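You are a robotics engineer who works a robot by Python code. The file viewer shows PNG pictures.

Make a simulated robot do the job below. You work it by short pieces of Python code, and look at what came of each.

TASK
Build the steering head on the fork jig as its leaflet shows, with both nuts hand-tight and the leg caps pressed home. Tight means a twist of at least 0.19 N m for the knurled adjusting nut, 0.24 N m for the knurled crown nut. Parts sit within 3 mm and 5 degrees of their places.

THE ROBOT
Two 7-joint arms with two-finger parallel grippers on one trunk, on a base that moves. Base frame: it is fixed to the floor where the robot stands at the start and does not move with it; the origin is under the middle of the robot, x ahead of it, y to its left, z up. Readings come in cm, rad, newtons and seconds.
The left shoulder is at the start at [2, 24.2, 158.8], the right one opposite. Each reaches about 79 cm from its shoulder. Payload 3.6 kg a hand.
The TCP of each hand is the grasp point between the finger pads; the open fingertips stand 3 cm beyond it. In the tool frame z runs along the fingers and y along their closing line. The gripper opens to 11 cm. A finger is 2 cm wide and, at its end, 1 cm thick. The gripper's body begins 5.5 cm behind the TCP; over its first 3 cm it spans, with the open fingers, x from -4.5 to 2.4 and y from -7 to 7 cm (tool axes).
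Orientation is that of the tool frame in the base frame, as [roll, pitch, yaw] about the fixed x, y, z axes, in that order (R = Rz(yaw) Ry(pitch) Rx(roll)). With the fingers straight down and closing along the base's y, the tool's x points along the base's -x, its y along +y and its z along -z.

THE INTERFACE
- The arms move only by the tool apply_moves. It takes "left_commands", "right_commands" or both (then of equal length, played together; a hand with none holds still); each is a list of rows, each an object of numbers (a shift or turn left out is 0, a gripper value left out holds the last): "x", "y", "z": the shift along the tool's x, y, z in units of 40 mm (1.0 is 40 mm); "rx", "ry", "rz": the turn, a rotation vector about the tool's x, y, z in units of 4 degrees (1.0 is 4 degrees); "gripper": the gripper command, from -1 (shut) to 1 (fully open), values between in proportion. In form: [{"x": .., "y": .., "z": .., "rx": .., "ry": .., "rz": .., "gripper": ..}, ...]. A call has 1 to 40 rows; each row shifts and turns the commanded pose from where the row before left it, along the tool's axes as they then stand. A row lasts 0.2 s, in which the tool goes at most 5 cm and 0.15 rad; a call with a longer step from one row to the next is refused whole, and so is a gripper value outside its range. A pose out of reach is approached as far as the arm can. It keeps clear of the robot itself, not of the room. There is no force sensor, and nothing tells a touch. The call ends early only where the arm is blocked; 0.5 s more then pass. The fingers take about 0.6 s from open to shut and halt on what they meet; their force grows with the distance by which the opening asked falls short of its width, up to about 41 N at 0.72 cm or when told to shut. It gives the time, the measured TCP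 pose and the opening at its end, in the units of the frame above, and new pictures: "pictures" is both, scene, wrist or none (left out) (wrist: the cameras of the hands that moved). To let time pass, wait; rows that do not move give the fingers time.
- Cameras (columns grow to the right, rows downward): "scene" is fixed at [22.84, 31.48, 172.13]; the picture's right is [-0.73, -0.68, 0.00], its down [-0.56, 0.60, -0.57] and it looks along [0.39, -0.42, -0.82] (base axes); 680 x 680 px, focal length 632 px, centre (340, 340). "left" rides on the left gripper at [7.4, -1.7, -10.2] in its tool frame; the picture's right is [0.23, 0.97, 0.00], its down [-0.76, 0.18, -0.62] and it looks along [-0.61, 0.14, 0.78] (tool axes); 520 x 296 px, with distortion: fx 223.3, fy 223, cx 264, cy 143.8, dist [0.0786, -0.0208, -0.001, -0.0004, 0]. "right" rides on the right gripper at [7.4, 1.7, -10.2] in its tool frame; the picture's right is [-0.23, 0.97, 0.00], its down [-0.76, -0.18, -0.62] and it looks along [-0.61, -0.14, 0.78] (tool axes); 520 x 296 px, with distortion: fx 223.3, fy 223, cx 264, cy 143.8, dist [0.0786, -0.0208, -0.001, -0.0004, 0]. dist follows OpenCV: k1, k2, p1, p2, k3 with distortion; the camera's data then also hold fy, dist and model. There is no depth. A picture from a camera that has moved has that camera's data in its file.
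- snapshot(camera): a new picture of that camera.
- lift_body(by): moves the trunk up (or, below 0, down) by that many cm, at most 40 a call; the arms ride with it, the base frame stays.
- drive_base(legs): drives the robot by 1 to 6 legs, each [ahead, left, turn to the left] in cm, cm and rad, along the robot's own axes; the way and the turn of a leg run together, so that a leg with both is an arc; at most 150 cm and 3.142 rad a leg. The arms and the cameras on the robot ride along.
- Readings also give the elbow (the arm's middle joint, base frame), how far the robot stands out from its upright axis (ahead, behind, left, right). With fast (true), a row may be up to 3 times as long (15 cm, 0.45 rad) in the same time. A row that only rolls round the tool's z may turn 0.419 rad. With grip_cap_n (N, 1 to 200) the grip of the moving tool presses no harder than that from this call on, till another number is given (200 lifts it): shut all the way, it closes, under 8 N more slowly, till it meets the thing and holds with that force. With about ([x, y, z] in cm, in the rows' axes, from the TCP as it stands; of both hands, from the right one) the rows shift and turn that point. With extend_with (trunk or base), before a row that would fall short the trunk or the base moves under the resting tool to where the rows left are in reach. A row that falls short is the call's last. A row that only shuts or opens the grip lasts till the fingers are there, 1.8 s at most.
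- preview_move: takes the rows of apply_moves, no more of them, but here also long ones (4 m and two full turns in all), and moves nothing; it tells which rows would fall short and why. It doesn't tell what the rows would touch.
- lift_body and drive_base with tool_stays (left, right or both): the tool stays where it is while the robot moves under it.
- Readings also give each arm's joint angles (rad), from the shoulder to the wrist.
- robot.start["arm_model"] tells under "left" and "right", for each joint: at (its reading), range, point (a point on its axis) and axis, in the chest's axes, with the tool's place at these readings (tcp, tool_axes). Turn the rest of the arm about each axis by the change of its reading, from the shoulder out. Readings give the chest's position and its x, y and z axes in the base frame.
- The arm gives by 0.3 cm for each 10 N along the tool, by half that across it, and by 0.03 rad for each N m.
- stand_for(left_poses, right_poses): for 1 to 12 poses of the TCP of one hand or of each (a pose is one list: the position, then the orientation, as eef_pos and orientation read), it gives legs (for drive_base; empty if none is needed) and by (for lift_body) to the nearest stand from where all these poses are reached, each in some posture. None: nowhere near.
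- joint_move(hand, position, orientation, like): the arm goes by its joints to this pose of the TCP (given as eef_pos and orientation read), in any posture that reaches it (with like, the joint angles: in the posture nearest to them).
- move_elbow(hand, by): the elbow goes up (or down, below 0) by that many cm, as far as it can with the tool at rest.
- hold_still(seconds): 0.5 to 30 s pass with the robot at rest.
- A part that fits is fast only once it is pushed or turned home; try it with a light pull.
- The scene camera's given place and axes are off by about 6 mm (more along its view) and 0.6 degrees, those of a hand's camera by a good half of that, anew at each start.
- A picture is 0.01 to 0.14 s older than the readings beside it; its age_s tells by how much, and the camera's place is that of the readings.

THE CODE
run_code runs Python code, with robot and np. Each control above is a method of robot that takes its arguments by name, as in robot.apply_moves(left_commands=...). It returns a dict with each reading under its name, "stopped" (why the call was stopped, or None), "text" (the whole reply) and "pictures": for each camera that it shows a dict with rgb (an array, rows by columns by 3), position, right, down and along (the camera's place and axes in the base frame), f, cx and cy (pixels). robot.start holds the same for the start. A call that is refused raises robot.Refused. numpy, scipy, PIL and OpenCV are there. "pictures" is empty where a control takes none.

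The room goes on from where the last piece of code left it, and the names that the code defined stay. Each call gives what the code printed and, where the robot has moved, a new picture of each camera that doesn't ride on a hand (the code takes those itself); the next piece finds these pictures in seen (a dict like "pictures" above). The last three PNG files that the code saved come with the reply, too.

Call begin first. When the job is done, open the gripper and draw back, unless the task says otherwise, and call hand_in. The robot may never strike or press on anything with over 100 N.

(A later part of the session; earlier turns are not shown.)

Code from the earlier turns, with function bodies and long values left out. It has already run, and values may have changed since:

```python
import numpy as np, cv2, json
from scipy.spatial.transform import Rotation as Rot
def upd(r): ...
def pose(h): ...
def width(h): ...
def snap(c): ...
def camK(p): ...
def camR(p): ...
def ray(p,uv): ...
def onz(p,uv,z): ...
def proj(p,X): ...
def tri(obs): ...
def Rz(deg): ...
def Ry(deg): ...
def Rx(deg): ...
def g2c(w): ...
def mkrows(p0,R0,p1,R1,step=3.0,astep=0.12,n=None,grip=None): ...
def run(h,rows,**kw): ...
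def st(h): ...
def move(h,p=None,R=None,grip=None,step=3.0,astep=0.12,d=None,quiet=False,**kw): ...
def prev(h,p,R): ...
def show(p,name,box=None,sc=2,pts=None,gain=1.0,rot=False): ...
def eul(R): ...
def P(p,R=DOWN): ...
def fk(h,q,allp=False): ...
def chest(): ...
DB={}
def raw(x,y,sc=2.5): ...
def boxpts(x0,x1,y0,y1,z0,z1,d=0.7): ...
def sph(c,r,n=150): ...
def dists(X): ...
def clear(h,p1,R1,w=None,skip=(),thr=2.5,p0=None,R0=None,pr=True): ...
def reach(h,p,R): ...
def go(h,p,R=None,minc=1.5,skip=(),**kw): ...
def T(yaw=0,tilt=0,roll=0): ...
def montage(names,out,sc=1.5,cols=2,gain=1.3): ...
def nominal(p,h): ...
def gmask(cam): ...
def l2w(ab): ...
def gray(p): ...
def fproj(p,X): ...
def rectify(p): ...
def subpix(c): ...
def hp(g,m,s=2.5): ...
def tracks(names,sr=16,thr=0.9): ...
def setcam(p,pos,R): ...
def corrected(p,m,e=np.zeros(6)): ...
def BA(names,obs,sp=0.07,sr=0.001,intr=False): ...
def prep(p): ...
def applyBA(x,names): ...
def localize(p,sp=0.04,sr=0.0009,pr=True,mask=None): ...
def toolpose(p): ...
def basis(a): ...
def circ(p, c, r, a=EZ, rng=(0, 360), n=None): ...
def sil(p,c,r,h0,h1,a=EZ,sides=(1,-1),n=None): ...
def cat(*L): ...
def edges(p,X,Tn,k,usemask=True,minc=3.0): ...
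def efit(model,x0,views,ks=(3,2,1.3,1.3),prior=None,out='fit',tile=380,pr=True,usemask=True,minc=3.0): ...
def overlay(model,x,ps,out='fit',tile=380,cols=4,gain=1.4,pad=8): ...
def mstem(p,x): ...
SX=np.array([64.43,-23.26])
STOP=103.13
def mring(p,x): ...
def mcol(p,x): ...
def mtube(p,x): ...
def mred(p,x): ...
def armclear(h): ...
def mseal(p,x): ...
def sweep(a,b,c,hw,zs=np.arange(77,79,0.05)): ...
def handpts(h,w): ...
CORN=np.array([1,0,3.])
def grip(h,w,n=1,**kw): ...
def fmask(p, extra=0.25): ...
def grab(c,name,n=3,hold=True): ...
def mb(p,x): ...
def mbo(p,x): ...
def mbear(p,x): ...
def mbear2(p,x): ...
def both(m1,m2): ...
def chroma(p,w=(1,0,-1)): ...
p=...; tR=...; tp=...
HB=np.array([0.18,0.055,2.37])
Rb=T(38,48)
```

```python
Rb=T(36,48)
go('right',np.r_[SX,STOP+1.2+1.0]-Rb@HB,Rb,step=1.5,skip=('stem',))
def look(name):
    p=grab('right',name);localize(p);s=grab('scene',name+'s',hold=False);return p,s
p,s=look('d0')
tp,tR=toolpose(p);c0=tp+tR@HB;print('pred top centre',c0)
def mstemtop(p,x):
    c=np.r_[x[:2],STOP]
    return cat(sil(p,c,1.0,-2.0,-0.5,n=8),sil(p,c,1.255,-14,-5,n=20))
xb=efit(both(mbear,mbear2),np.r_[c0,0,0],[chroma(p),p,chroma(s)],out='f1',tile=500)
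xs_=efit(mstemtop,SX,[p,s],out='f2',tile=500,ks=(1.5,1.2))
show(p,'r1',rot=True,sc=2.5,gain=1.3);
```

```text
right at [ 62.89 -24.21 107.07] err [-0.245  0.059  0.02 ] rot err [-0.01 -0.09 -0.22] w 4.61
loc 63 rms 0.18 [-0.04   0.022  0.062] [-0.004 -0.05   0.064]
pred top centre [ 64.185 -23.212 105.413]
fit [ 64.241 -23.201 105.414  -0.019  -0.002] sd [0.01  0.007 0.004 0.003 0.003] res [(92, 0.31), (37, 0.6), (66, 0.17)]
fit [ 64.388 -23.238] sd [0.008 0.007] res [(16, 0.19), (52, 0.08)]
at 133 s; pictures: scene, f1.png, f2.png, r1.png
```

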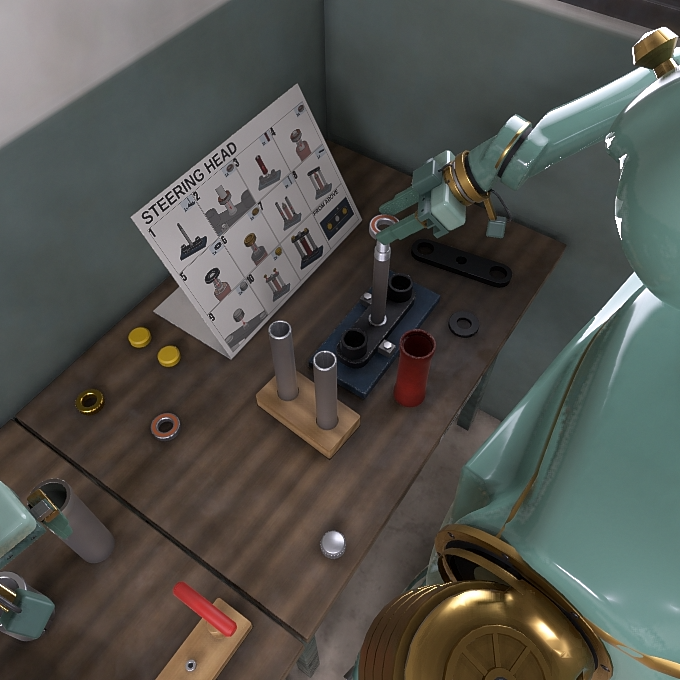

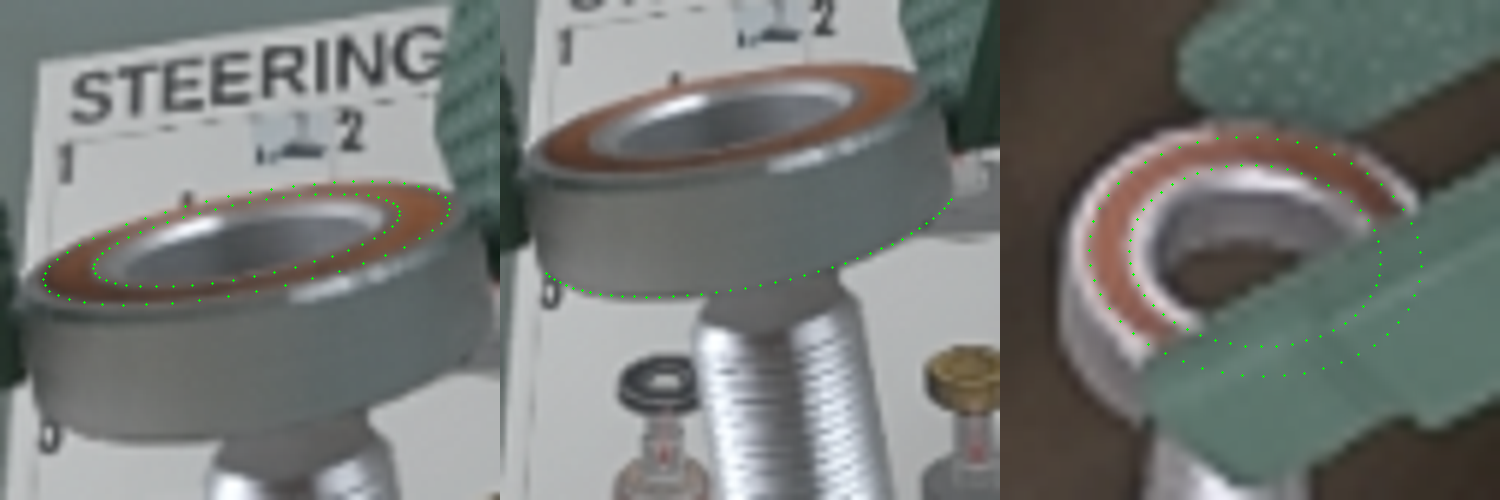

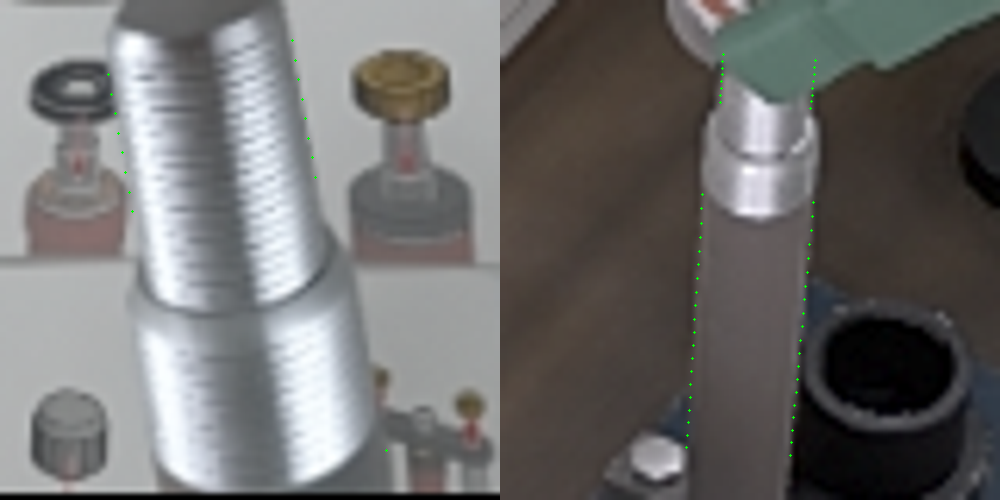

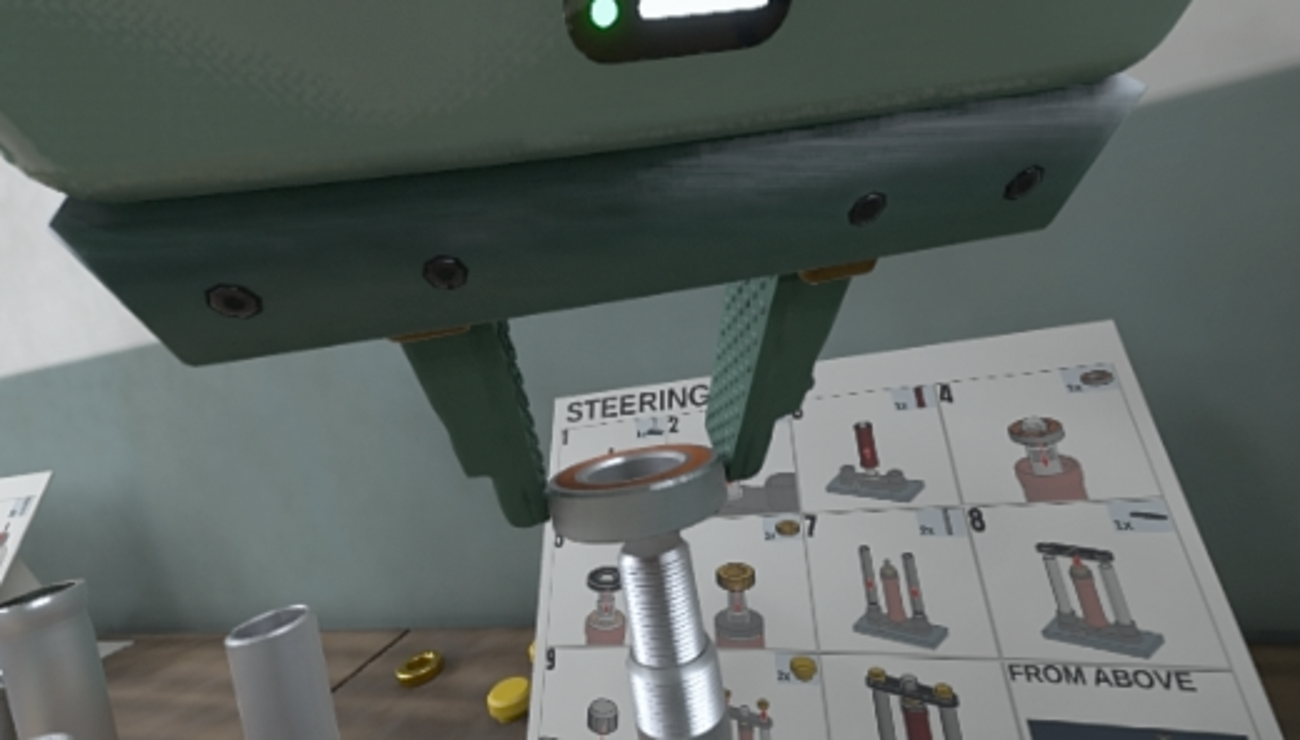

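```python
def zat(p,uv,r,c=None):
    c=SX if c is None else c
    o,v=ray(p,uv);d=np.linalg.norm(c-o[:2])-r;return o[2]+v[2]/np.hypot(v[0],v[1])*d
print([zat(DB['s1'],raw(*a),r) for a,r in[((612,376),1),((620,447),1),((622,457),1.25),((628,495),1.25)]],[zat(DB['d0'],raw(*a),r) for a,r in[((672,667),1),((675,680),1.25),((685,738),1.25)]])
def rel(h,d,step=0.5,**kw):
    p0,R0=pose(h);r=run(h,mkrows(p0,R0,p0+np.array(d,float),R0,step),**kw);p1,R1=pose(h)
    print(h,'moved',p1-p0,'asked',np.array(d),'now',p1,'drot',np.degrees(Rot.from_matrix(R1@R0.T).as_rotvec()).round(2),'w',width(h));return r
rel('right',[0.17,-0.04,0]);rel('right',[0,0,-3.4],0.7)
p,s=look('d1')
tp,tR=toolpose(p);c0=tp+tR@HB;print('pred top centre',c0)
xb=efit(both(mbear,mbear2),np.r_[c0,0,0],[chroma(p),p,chroma(s)],out='f1',tile=500,prior=[1,1,1,.002,.002])
def mstem2(p,x):
    c=np.r_[x[:2],STOP];return sil(p,c,1.255,-14,-4.8,n=30) if p['cam']=='scene' else sil(p,c,1.255,-7.5,-3.4,n=30)
xs_=efit(mstem2,SX,[p,s],out='f2',tile=500,ks=(1.5,1.2))
```

```text
[np.float64(103.07265793714586), np.float64(100.48077896359274), np.float64(100.16956699902356), np.float64(98.75720848096971)] [np.float64(100.39780195242781), np.float64(100.21695502298758), np.float64(98.76273855227696)]
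right moved [0.35 0.02 0.07] asked [ 0.17 -0.04  0.  ] now [ 63.25 -24.19 107.16] drot [0.06 0.04 0.09] w 4.61
right moved [-0.04  0.06 -3.48] asked [ 0.   0.  -3.4] now [ 63.21 -24.13 103.68] drot [0. 0. 0.] w 4.61
loc 63 rms 0.09 [ 0.108 -0.008  0.019] [-0.019 -0.041  0.004]
pred top centre [ 64.592 -23.179 102.031]
fit [ 64.629 -23.18  102.03   -0.016  -0.005] sd [0.01  0.007 0.005 0.003 0.003] res [(72, 0.23), (38, 0.41), (64, 0.23)]
fit [ 64.384 -23.226] sd [0.007 0.005] res [(56, 0.28), (60, 0.12)]
at 135 s; pictures: scene, f1.png, f2.png
```

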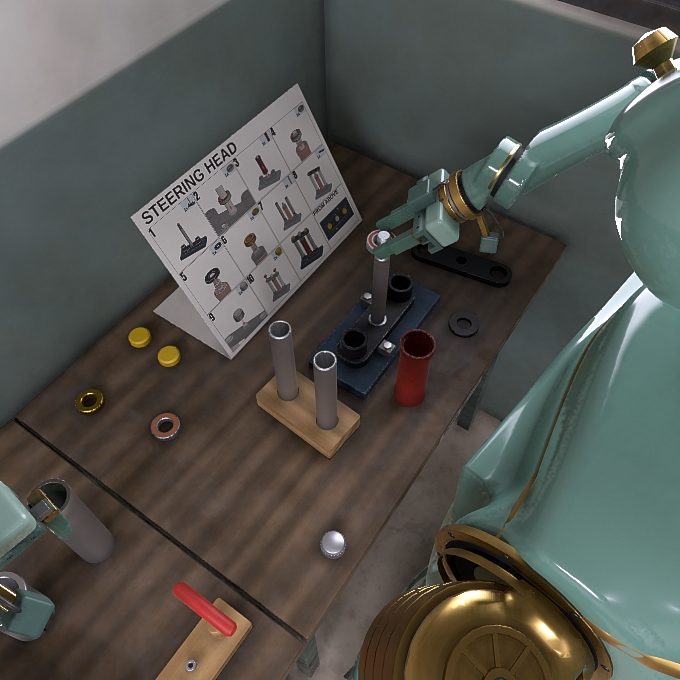

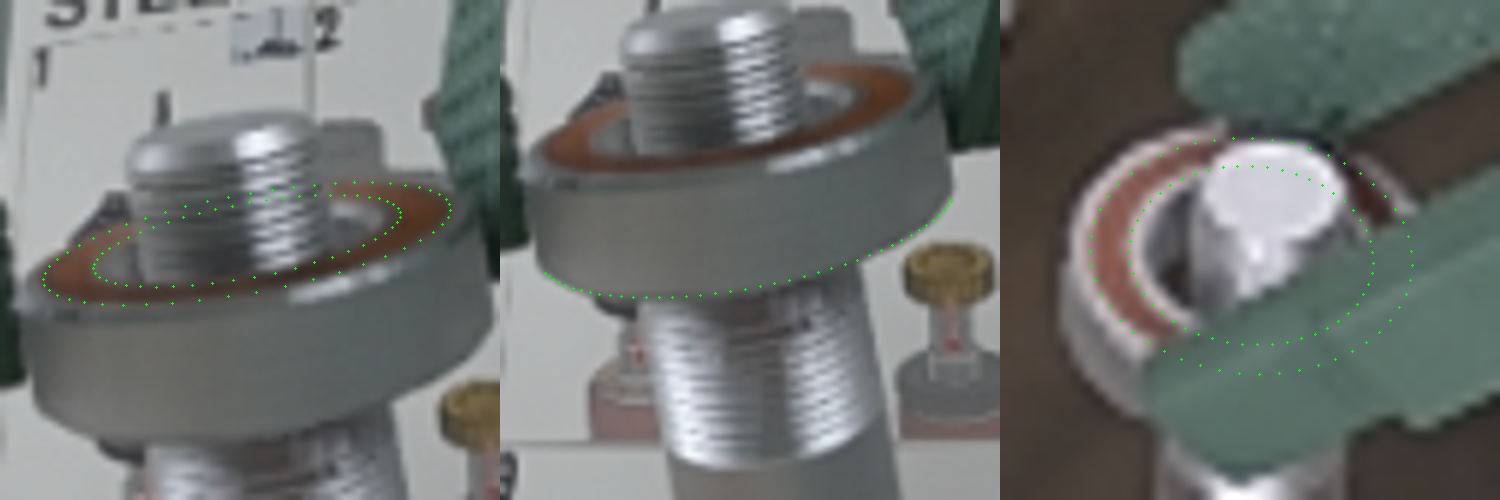

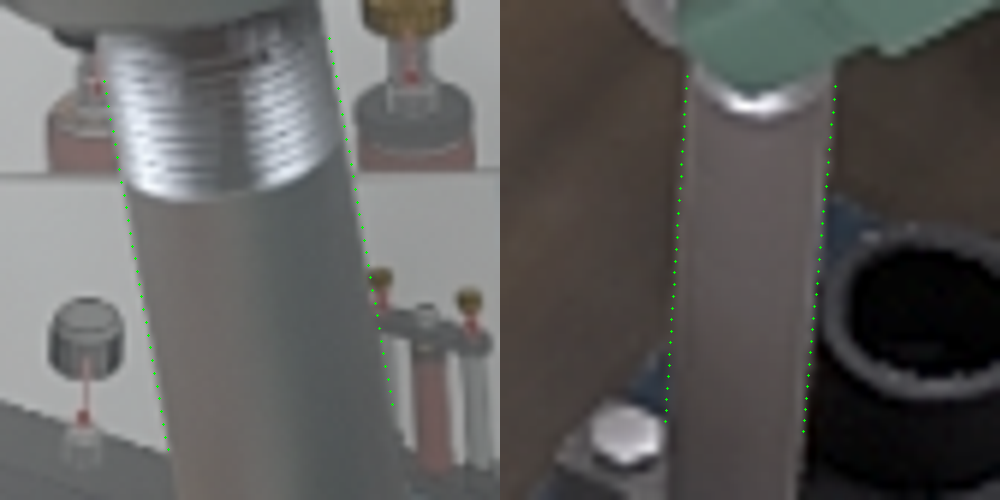

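```python
def bpos(name):
    p=grab('right',name,n=2);localize(p,pr=False);tp,tR=toolpose(p);c=tp+tR@HB
    print('   vis',c,'read',pose('right')[0]+pose('right')[1]@HB,'tilt',np.degrees(np.arccos(-tR[2,2])).round(2),'q',p['q'],'chest',p['chest'][0]);return c
bpos('t')
for d in [[-0.12,-0.03,0],[0,0,0],[-0.1,0,0]]:
    rel('right',d);bpos('t')
```

```text
vis [ 64.609 -23.211 102.056] read [ 64.496 -23.124 101.989] tilt 48.01 q [1.527, 1.169, -1.955, 2.133, 0.738, -0.571, 1.035] chest [ 19.53  -2.11 130.72]
right moved [-0.08 -0.14  0.13] asked [-0.12 -0.03  0.  ] now [ 63.12 -24.27 103.84] drot [0. 0. 0.] w 4.61
   vis [ 64.439 -23.265 102.1  ] read [ 64.421 -23.278 102.111] tilt 47.98 q [1.527, 1.175, -1.955, 2.14, 0.738, -0.572, 1.035] chest [ 19.52  -2.11 130.72]
right moved [0.01 0.01 0.  ] asked [0 0 0] now [ 63.13 -24.27 103.83] drot [0. 0. 0.] w 4.61
   vis [ 64.444 -23.281 102.112] read [ 64.426 -23.262 102.111] tilt 47.98 q [1.527, 1.175, -1.955, 2.14, 0.738, -0.572, 1.035] chest [ 19.53  -2.11 130.72]
right moved [0. 0. 0.] asked [-0.1  0.   0. ] now [ 63.13 -24.27 103.83] drot [0. 0. 0.] w 4.61
   vis [ 64.445 -23.282 102.113] read [ 64.426 -23.262 102.111] tilt 47.98 q [1.527, 1.175, -1.955, 2.14, 0.738, -0.572, 1.035] chest [ 19.53  -2.11 130.72]
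at 138 s; pictures: scene
```

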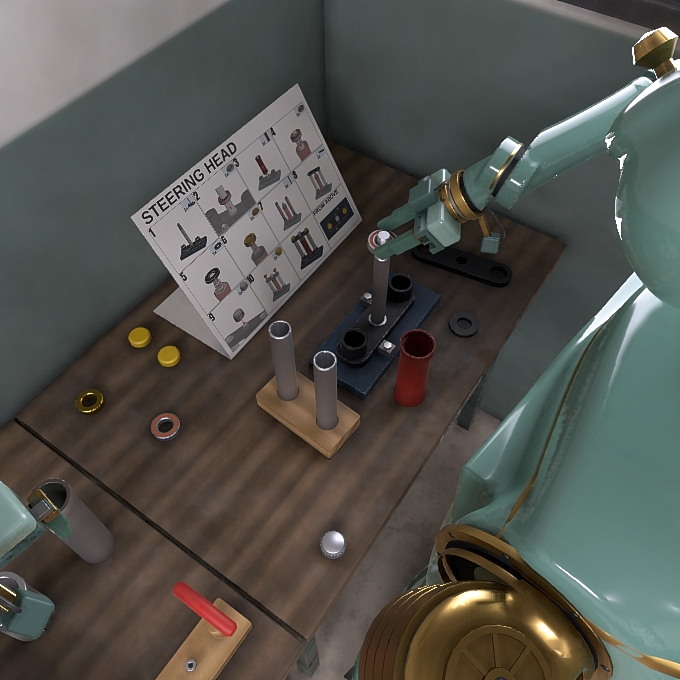

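```python
rel('right',[0,0,-0.4],0.2);c=bpos('t')
if np.hypot(*(c[:2]+[0.03,0]-[64.39,-23.23]))<0.12:
    for k in range(3):
        rel('right',[0,0,-0.5],0.2);c=bpos('t')
show(DB['t'],'r1',rot=True,sc=2.5,gain=1.3);
```

```text
right moved [-0.06 -0.03 -0.4 ] asked [ 0.   0.  -0.4] now [ 63.07 -24.3  103.43] drot [ 0.1  -0.07 -0.01] w 4.61
   vis [ 64.352 -23.287 101.612] read [ 64.38  -23.287 101.711] tilt 48.01 q [1.508, 1.173, -1.948, 2.135, 0.714, -0.567, 1.045] chest [ 19.53  -2.11 130.72]
right moved [ 0.04  0.09 -0.49] asked [ 0.   0.  -0.5] now [ 63.12 -24.2  102.94] drot [0.07 0.12 0.02] w 4.61
   vis [ 64.399 -23.266 101.263] read [ 64.415 -23.193 101.219] tilt 47.94 q [1.494, 1.168, -1.944, 2.126, 0.702, -0.562, 1.051] chest [ 19.52  -2.11 130.72]
right moved [-0.03 -0.19 -0.4 ] asked [ 0.   0.  -0.5] now [ 63.09 -24.39 102.54] drot [ 0.01 -0.06  0.02] w 4.61
   vis [ 64.368 -23.33  100.786] read [ 64.387 -23.383 100.821] tilt 48.03 q [1.477, 1.166, -1.939, 2.119, 0.679, -0.553, 1.058] chest [ 19.53  -2.09 130.72]
right moved [ 0.01  0.1  -0.53] asked [ 0.   0.  -0.5] now [ 63.1  -24.29 102.01] drot [ 0.16 -0.09  0.2 ] w 4.61
   vis [ 64.368 -23.323 100.324] read [ 64.396 -23.273 100.296] tilt 48.18 q [1.461, 1.164, -1.936, 2.108, 0.661, -0.541, 1.061] chest [ 19.45  -1.95 130.68]
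at 144 s; pictures: scene, r1.png
```

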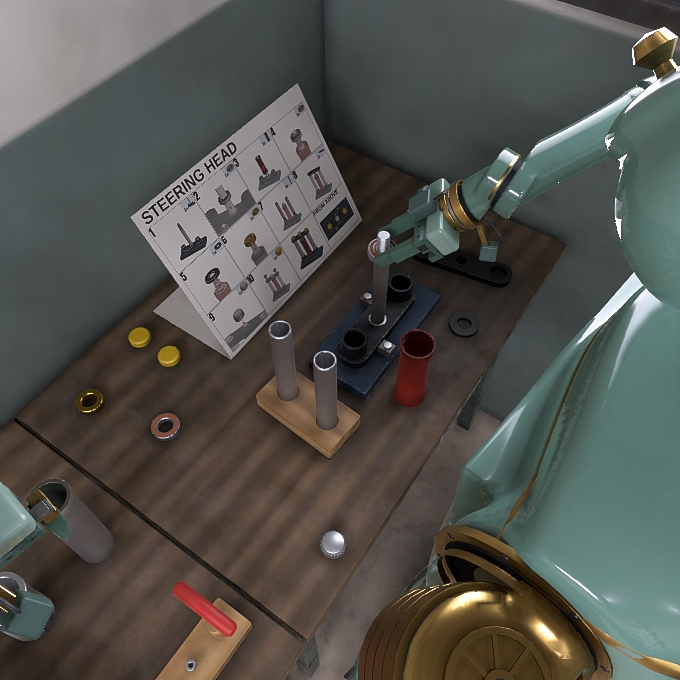

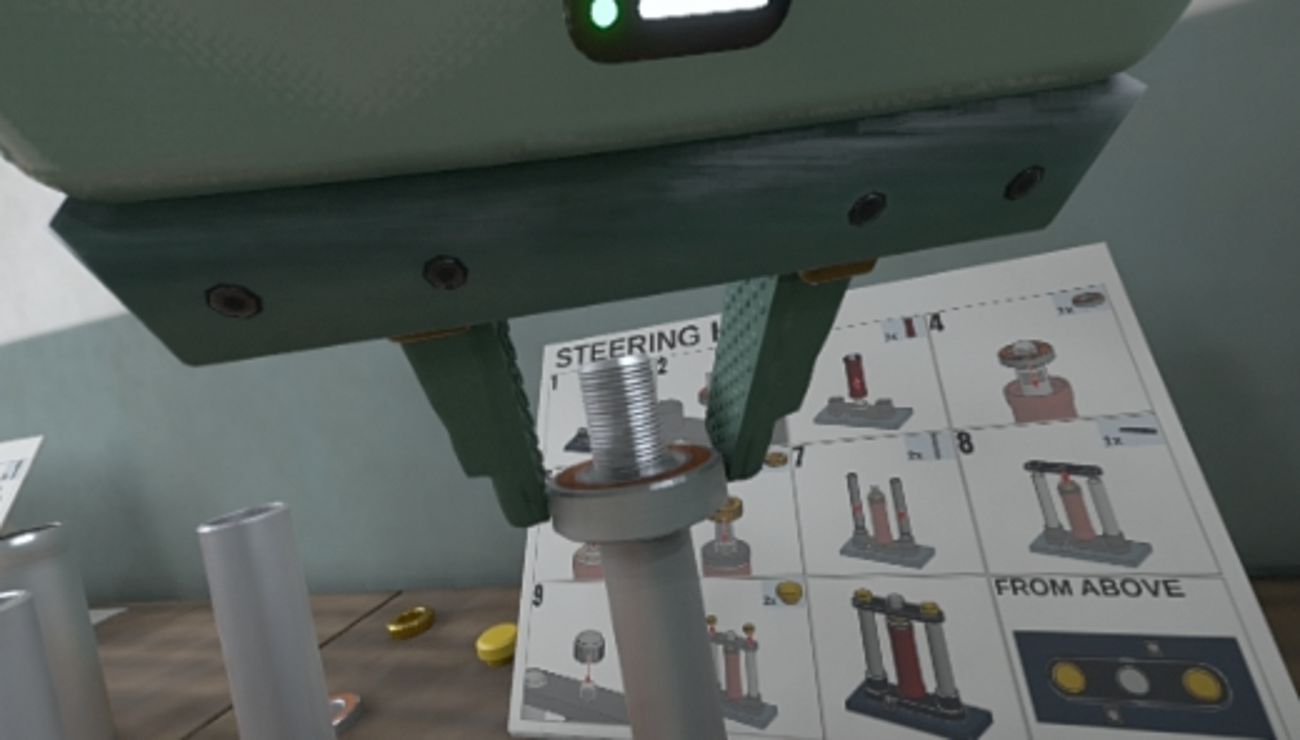

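```python
p0,R0=pose('right');print(reach('right',p0+[0,0,-16.6],R0))
for k in range(4):
    rel('right',[0,0.05 if k==0 else 0,-2.5],0.6);c=bpos('t')
    if np.hypot(*(c[:2]-[64.38,-23.25]))>0.2 or abs(c[2]-(100.3-2.5*(k+1)))>0.4: print('check');break
show(DB['t'],'r1',rot=True,sc=2.5,gain=1.3);armclear('right')
```

```text
True
right moved [ 0.03  0.03 -2.66] asked [ 0.    0.05 -2.5 ] now [ 63.13 -24.26  99.35] drot [-0.13  0.12 -0.16] w 4.61
   vis [ 64.393 -23.297  97.687] read [ 64.425 -23.241  97.641] tilt 48.03 q [1.356, 1.134, -1.895, 2.058, 0.55, -0.518, 1.112] chest [ 19.36  -2.09 130.68]
right moved [ 0.03 -0.06 -2.48] asked [ 0.   0.  -2.5] now [ 63.16 -24.31  96.88] drot [0. 0. 0.] w 4.61
   vis [ 64.402 -23.319  95.245] read [ 64.445 -23.301  95.191] tilt 48.01 q [1.262, 1.107, -1.855, 2.002, 0.454, -0.489, 1.15] chest [ 19.37  -2.09 130.68]
right moved [-0.16  0.06 -2.47] asked [ 0.   0.  -2.5] now [ 62.99 -24.25  94.44] drot [-0.04 -0.03 -0.05] w 4.61
   vis [ 64.374 -23.311  92.81 ] read [ 64.275 -23.241  92.721] tilt 48.09 q [1.203, 1.077, -1.85, 1.948, 0.337, -0.456, 1.218] chest [ 19.54  -1.97 130.5 ]
right moved [-0.03 -0.11 -2.31] asked [ 0.   0.  -2.5] now [ 62.95 -24.36  92.13] drot [ 0.07 -0.23 -0.04] w 4.61
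   vis [ 64.352 -23.328  90.422] read [ 64.256 -23.343  90.417] tilt 48.27 q [1.107, 1.047, -1.796, 1.881, 0.246, -0.422, 1.246] chest [ 19.55  -1.95 130.5 ]
arm right {}
at 151 s; pictures: scene, r1.png
```

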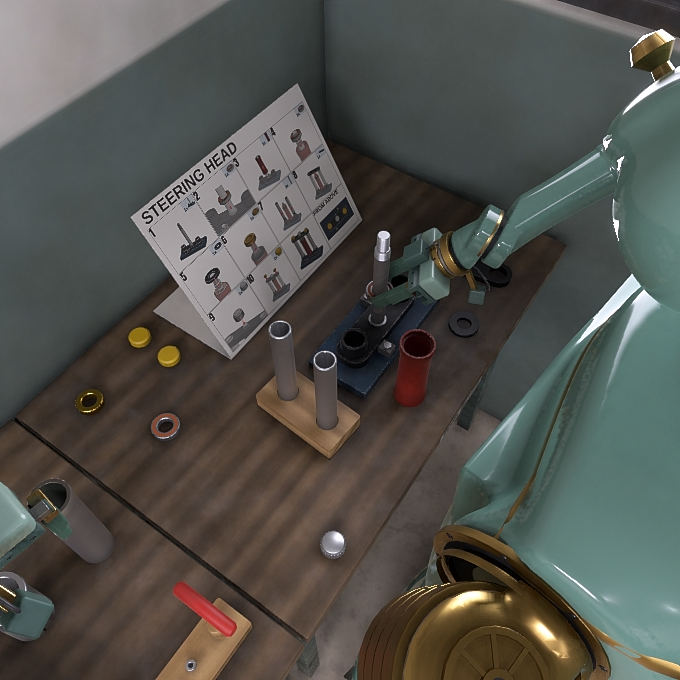

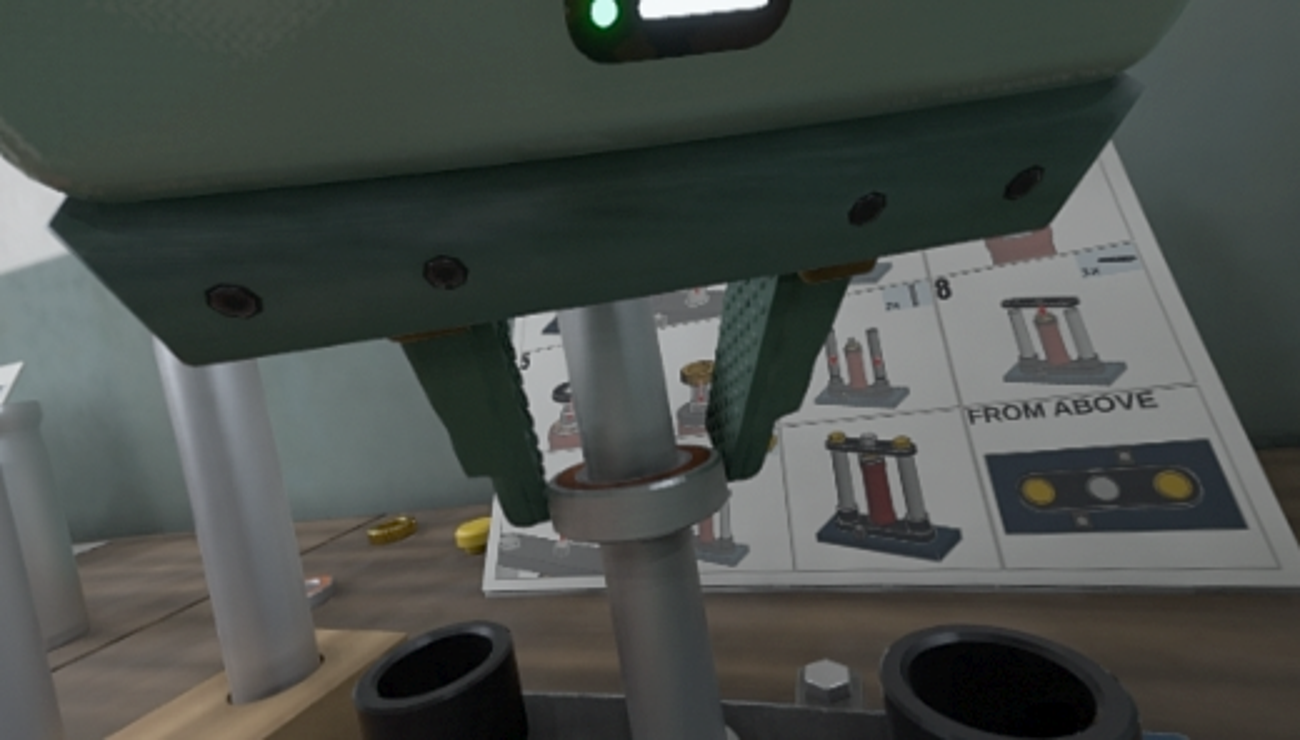

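```python
for k in range(2):
    rel('right',[0.03,0.06,-2.6] if k==0 else [0,0,-2.6],0.6);c=bpos('t')
p=DB['t'];show(p,'r1',rot=True,sc=2.5,gain=1.5);armclear('right')
uv=fproj(p,np.r_[SX,83][None])[0]
pts=np.vstack([fproj(p,circ(p,np.r_[64.39,-23.25,z],1.6,rng=(-90,90))[0]) for z in(82.4,82.7)])
show(p,'r2',(uv[0]-60,uv[1]-35,uv[0]+60,uv[1]+45),10,pts,1.8,True);
```

```text
right moved [ 0.21  0.06 -2.84] asked [ 0.03  0.06 -2.6 ] now [ 63.16 -24.29  89.29] drot [-0.08  0.3  -0.1 ] w 4.61
   vis [ 64.385 -23.321  87.707] read [ 64.459 -23.288  87.569] tilt 48.0 q [1.014, 1.005, -1.744, 1.801, 0.169, -0.387, 1.265] chest [ 19.52  -1.98 130.5 ]
right moved [-0.13 -0.01 -2.5 ] asked [ 0.   0.  -2.6] now [ 63.03 -24.3   86.79] drot [ 0.07 -0.16  0.13] w 4.61
   vis [ 64.341 -23.295  85.048] read [ 64.323 -23.295  85.064] tilt 48.11 q [0.915, 0.963, -1.679, 1.716, 0.082, -0.346, 1.279] chest [ 19.54  -1.97 130.5 ]
arm right {'red': 7.9}
at 155 s; pictures: scene, r1.png, r2.png
```

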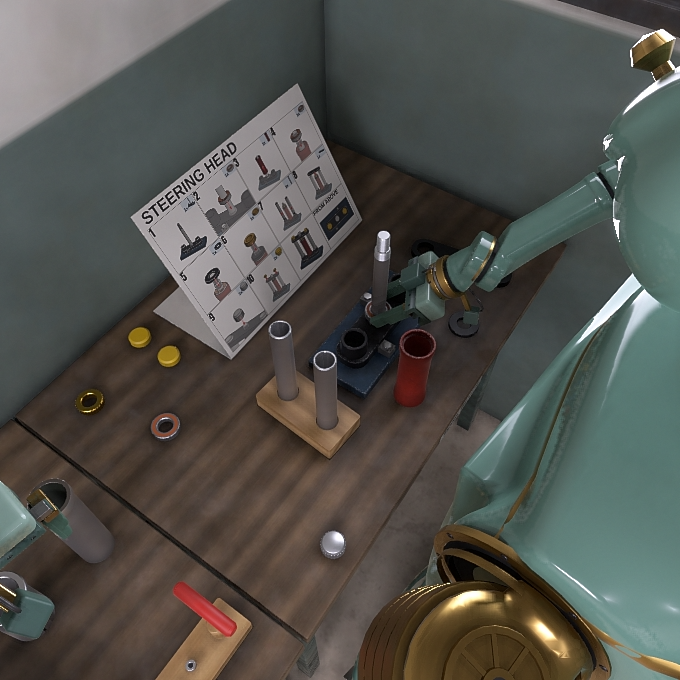

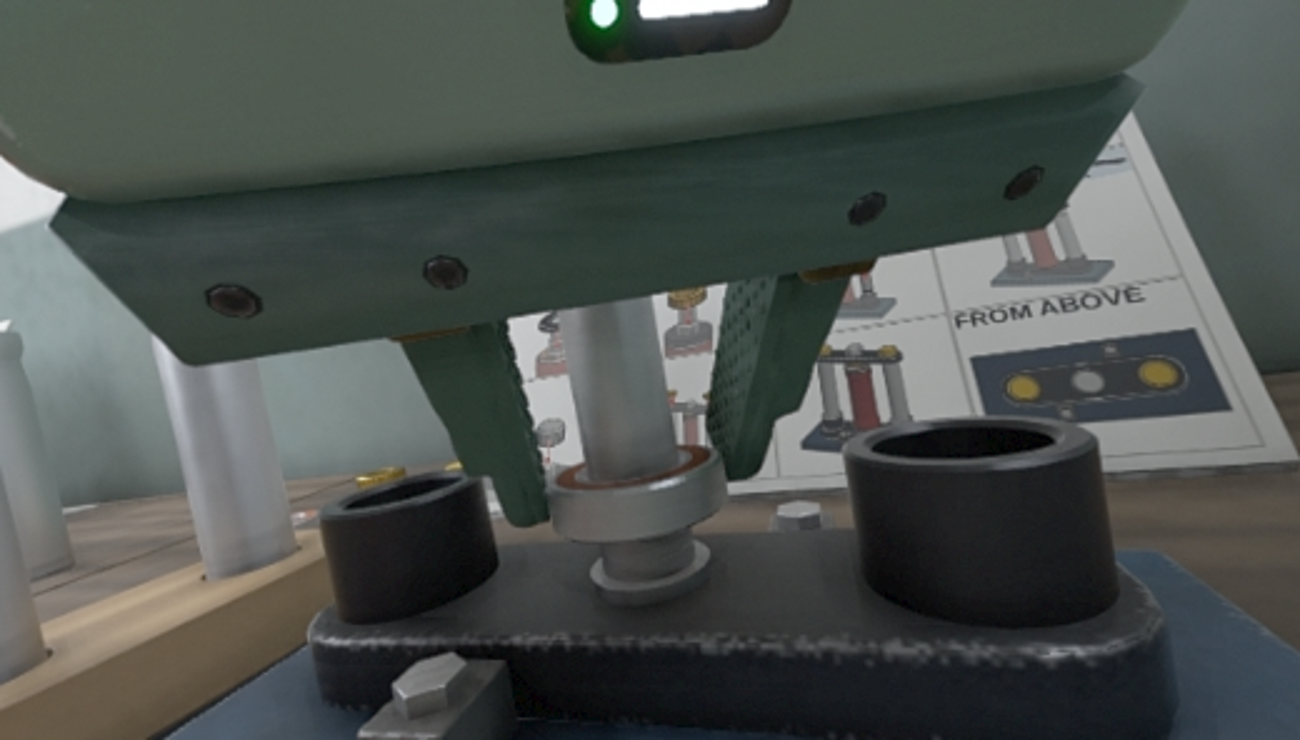

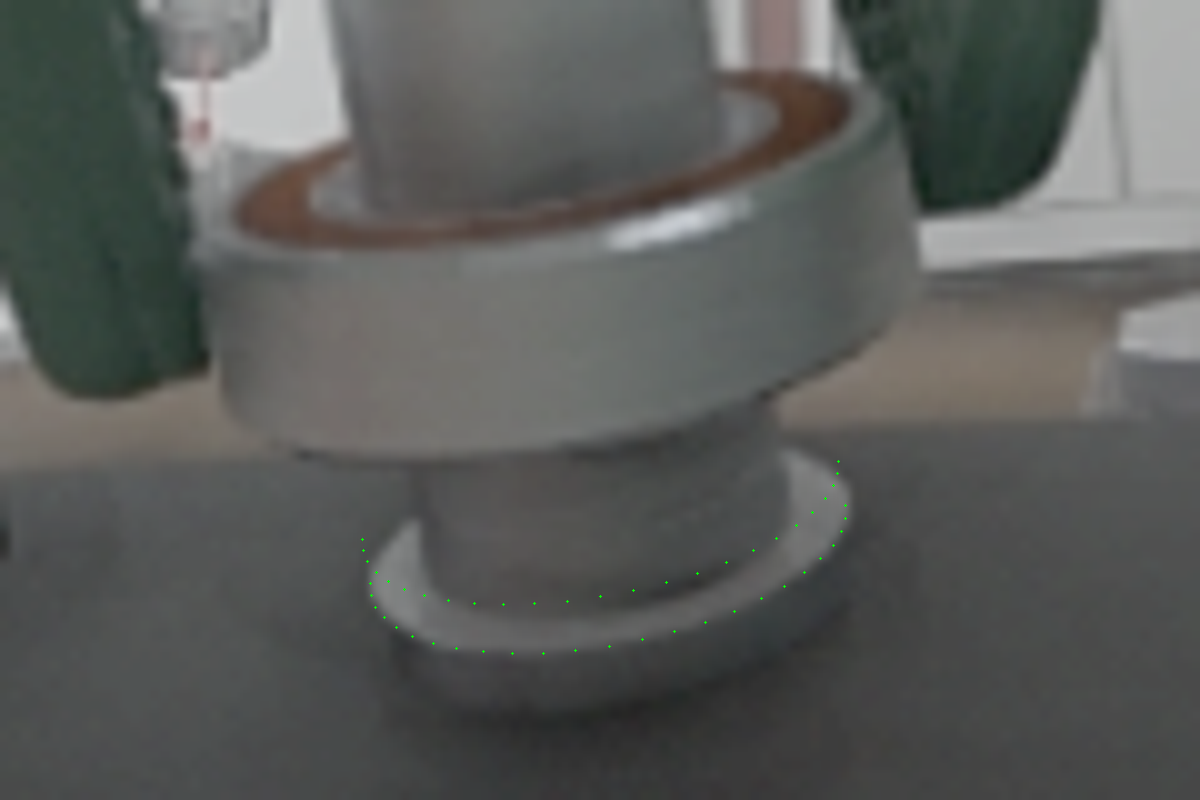

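```python
rel('right',[0,0,-1.2],0.4);bpos('t');rel('right',[0,0,-0.45],0.2);bpos('t')
show(DB['t'],'r1',rot=True,sc=2.5,gain=1.5)
```

```text
right moved [ 0.14 -0.05 -1.17] asked [ 0.   0.  -1.2] now [ 63.16 -24.35  85.61] drot [-0.04  0.18  0.14] w 4.61
   vis [ 64.413 -23.283  83.875] read [ 64.447 -23.339  83.917] tilt 47.9 q [0.878, 0.939, -1.655, 1.672, 0.054, -0.326, 1.281] chest [ 19.52  -1.99 130.5 ]
right moved [ 0.02  0.17 -0.27] asked [ 0.    0.   -0.45] now [ 63.17 -24.17  85.37] drot [ 0.23 -0.11  0.14] w 4.56
   vis [ 64.44  -23.267  83.635] read [ 64.472 -23.161  83.656] tilt 48.22 q [0.864, 0.935, -1.642, 1.66, 0.04, -0.314, 1.281] chest [ 19.31  -2.04 130.63]
at 158 s; pictures: scene, r1.png
```

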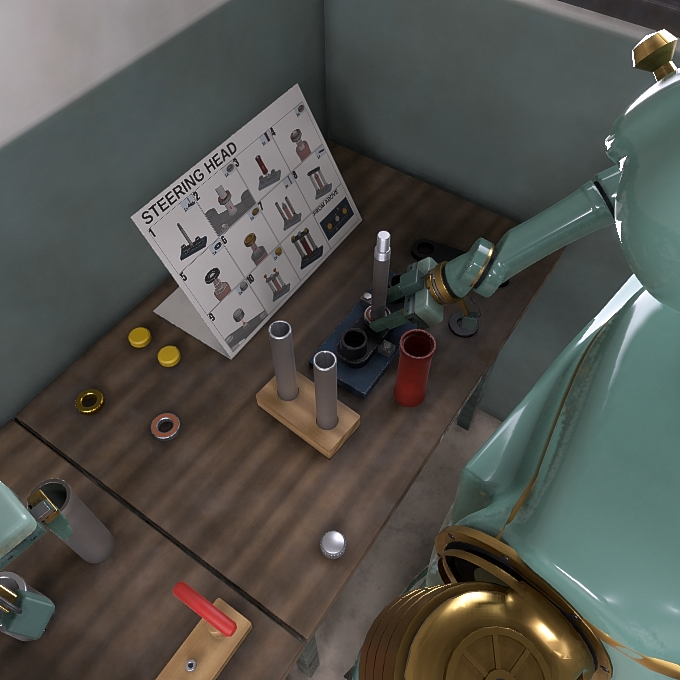

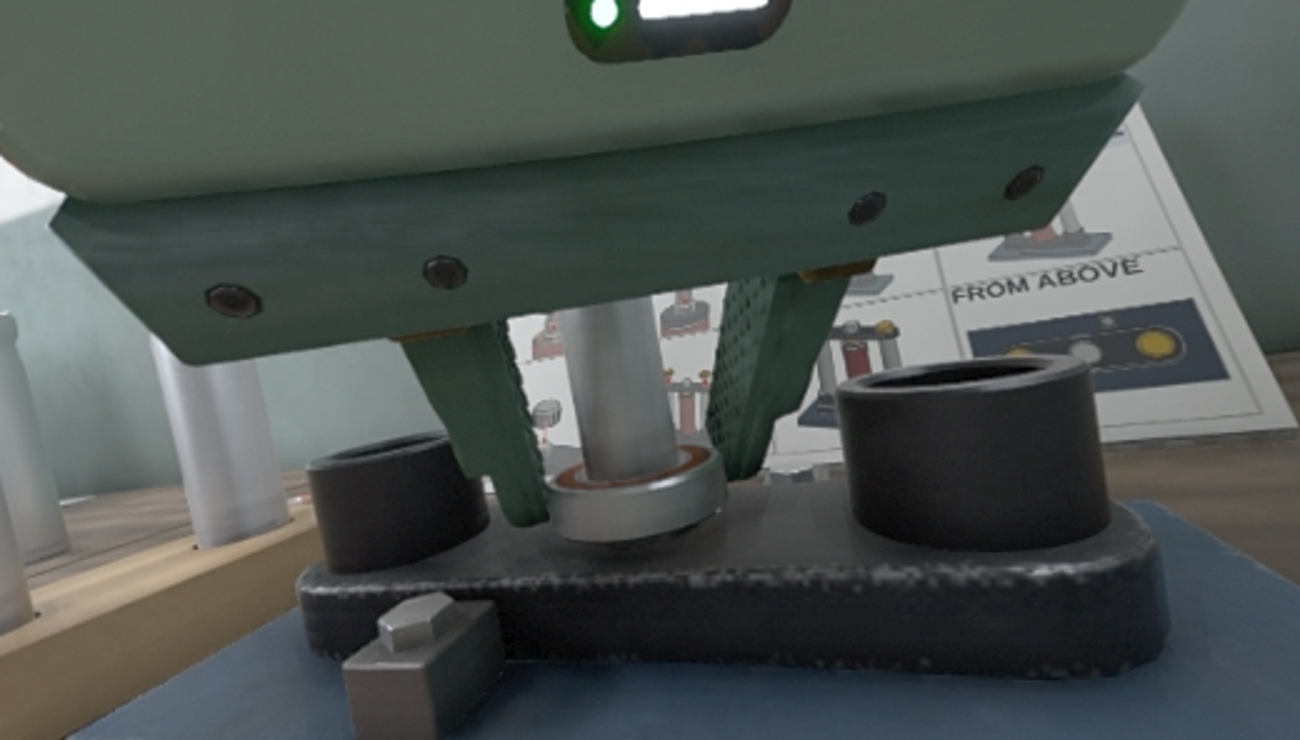

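```python
grip('right',5.4)
rel('right',[0,0,4],1.0)
f=Rz(36)@np.array([1.,0,0])
rel('right',-f*3+[0,0,2],1.5)
p=grab('right','e0');localize(p)
xb=efit(both(mbear,mbear2),np.r_[SX,83.6,0,0],[chroma(p),p,chroma(grab('scene','e0s'))],out='f1',tile=500)
show(p,'r1',rot=True,sc=2.5,gain=1.5);
```

```text
grip 5.38
right moved [-0.11  0.08  4.16] asked [0 0 4] now [ 63.12 -24.23  89.28] drot [0. 0. 0.] w 5.38
right moved [-2.44 -1.69  1.89] asked [-2.427 -1.763  2.   ] now [ 60.68 -25.92  91.17] drot [-0.07 -0.05 -0.09] w 5.38
loc 33 rms 0.09 [ 0.06  -0.044  0.023] [-0.011 -0.028 -0.051]
fit [ 64.446 -23.273  83.633  -0.005  -0.003] sd [0.008 0.005 0.007 0.003 0.004] res [(78, 0.16), (40, 0.05), (83, 0.11)]
at 162 s; pictures: scene, f1.png, r1.png
```

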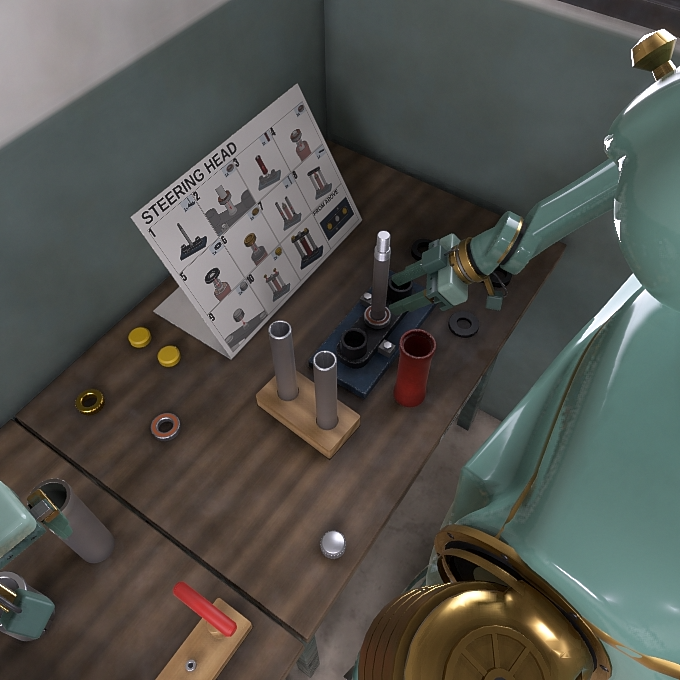

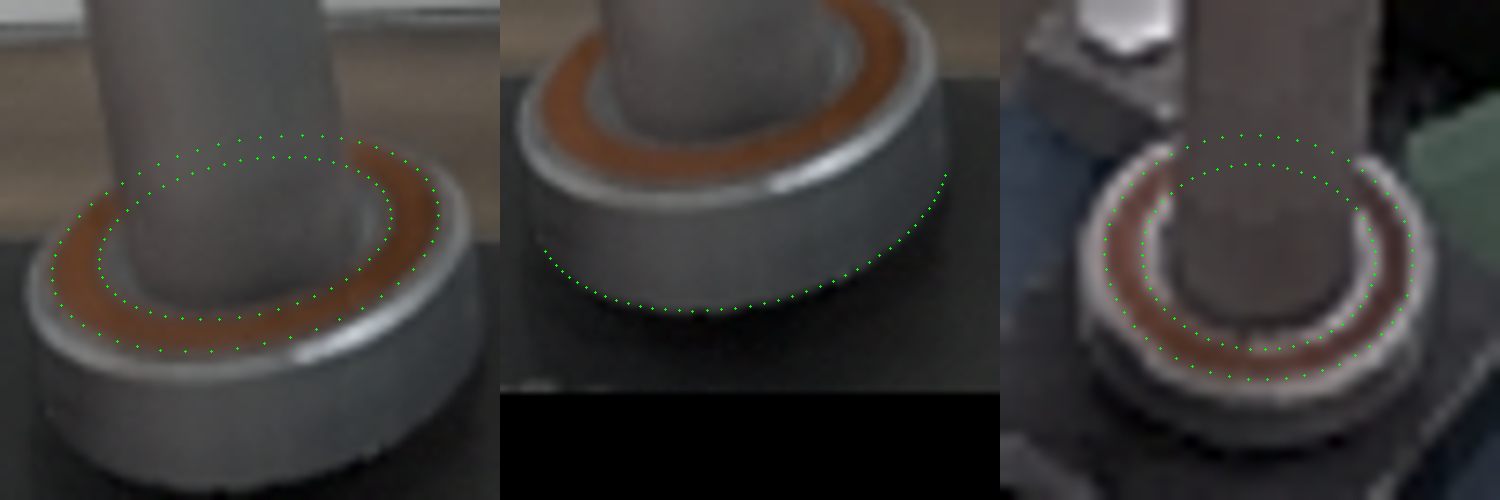

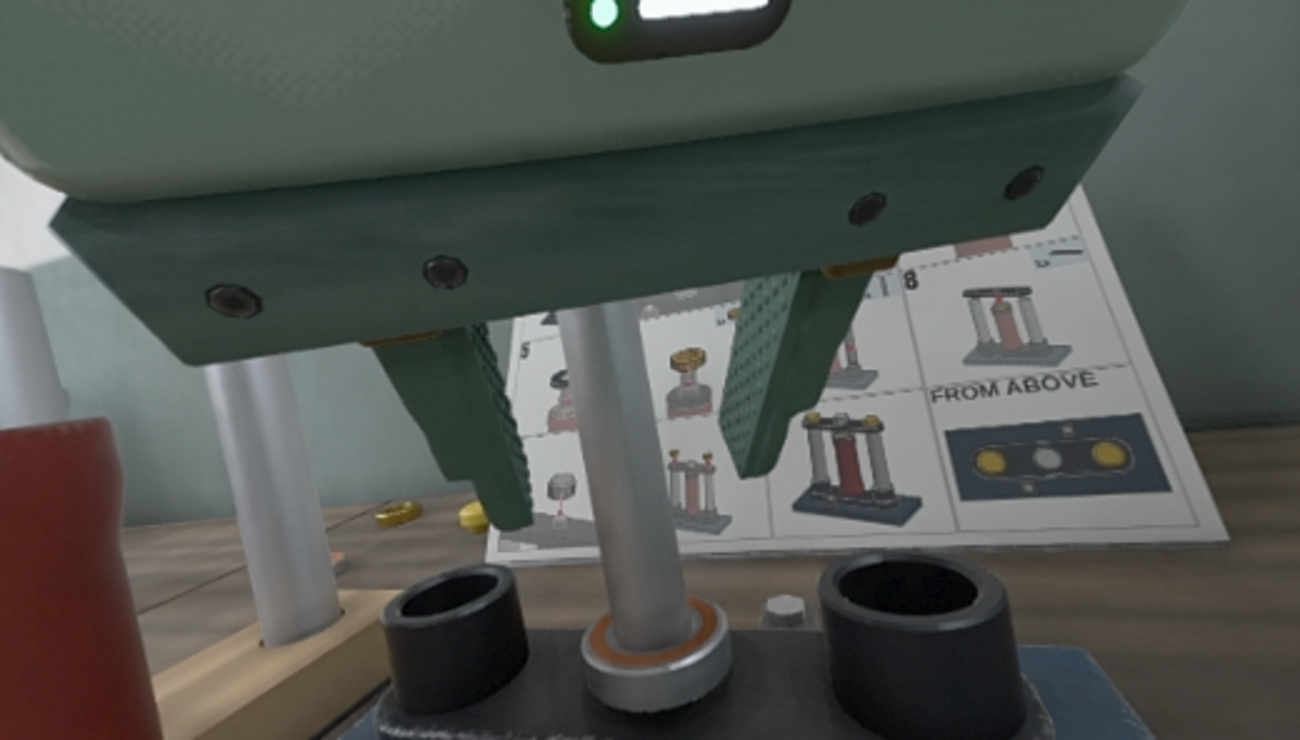

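```python
go('right',[58,-28,110],T(36,40),minc=1.0)
grip('right',8)
go('right',[50,-22,106],T(50,10));grab('right','f0');localize(DB['f0'])
go('right',[51.88,-17.52,101],T(36,0));grab('right','f1');localize(DB['f1']);st('right')
def mred(p,x):
    c=np.array(x[:3]);return cat(circ(p,c,x[3]-0.05,rng=(110,250)),sil(p,c,x[3],-1.1,-.2,n=5),sil(p,c,x[4],-10,-5),circ(p,c-[0,0,x[5]],x[3]-0.05,rng=(-75,75)))
RW=(1,-1,0)
rd=efit(mred,[51.88,-17.52,93,2.75,2.46,14.9],[chroma(n,RW) for n in['S1','f0','f1','j2','k2','k3','l6','e0']],out='f1',ks=(3,2,1.3))
montage(['f0','f1'],'m',sc=2,cols=1)
```

```text
NEAR {('fing', 'stem'): 1.94}
right at [ 57.91 -27.88 109.94] err [-0.09  0.12 -0.06] rot err [-0.2   0.15  0.07] w 5.38
grip 8.01
right at [ 50.12 -22.09 106.13] err [ 0.12 -0.09  0.13] rot err [ 0.13 -0.06  0.35] w 8.01
loc 35 rms 0.05 [ 0.003 -0.009  0.011] [-0.043 -0.026 -0.006]
right at [ 51.87 -17.47 101.1 ] err [-0.01  0.05  0.1 ] rot err [-0.13  0.12 -0.61] w 8.01
loc 6 rms 0.06 [ 0.015  0.041 -0.001] [ 0.026 -0.011  0.065]
right p [ 51.89 -17.46 101.12] z [ 0.001 -0.001 -1.   ] y [-0.58   0.815 -0.002] w 8.01 q [1.766, 0.653, -2.115, 2.159, 1.77, -1.333, 1.271] el [47.37, -43.01, 132.82] chest [19.3, -1.99, 131.03] t 168.2
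fit [ 51.876 -17.49   93.064   2.748   2.478  14.861] sd [0.003 0.004 0.008 0.004 0.004 0.02 ] res [(79, 0.13), (70, 0.15), (79, 0.21), (59, 0.26), (55, 0.18), (75, 0.3), (63, 0.27), (11, 0.53)]
at 168 s; pictures: scene, f1.png, m.png
```

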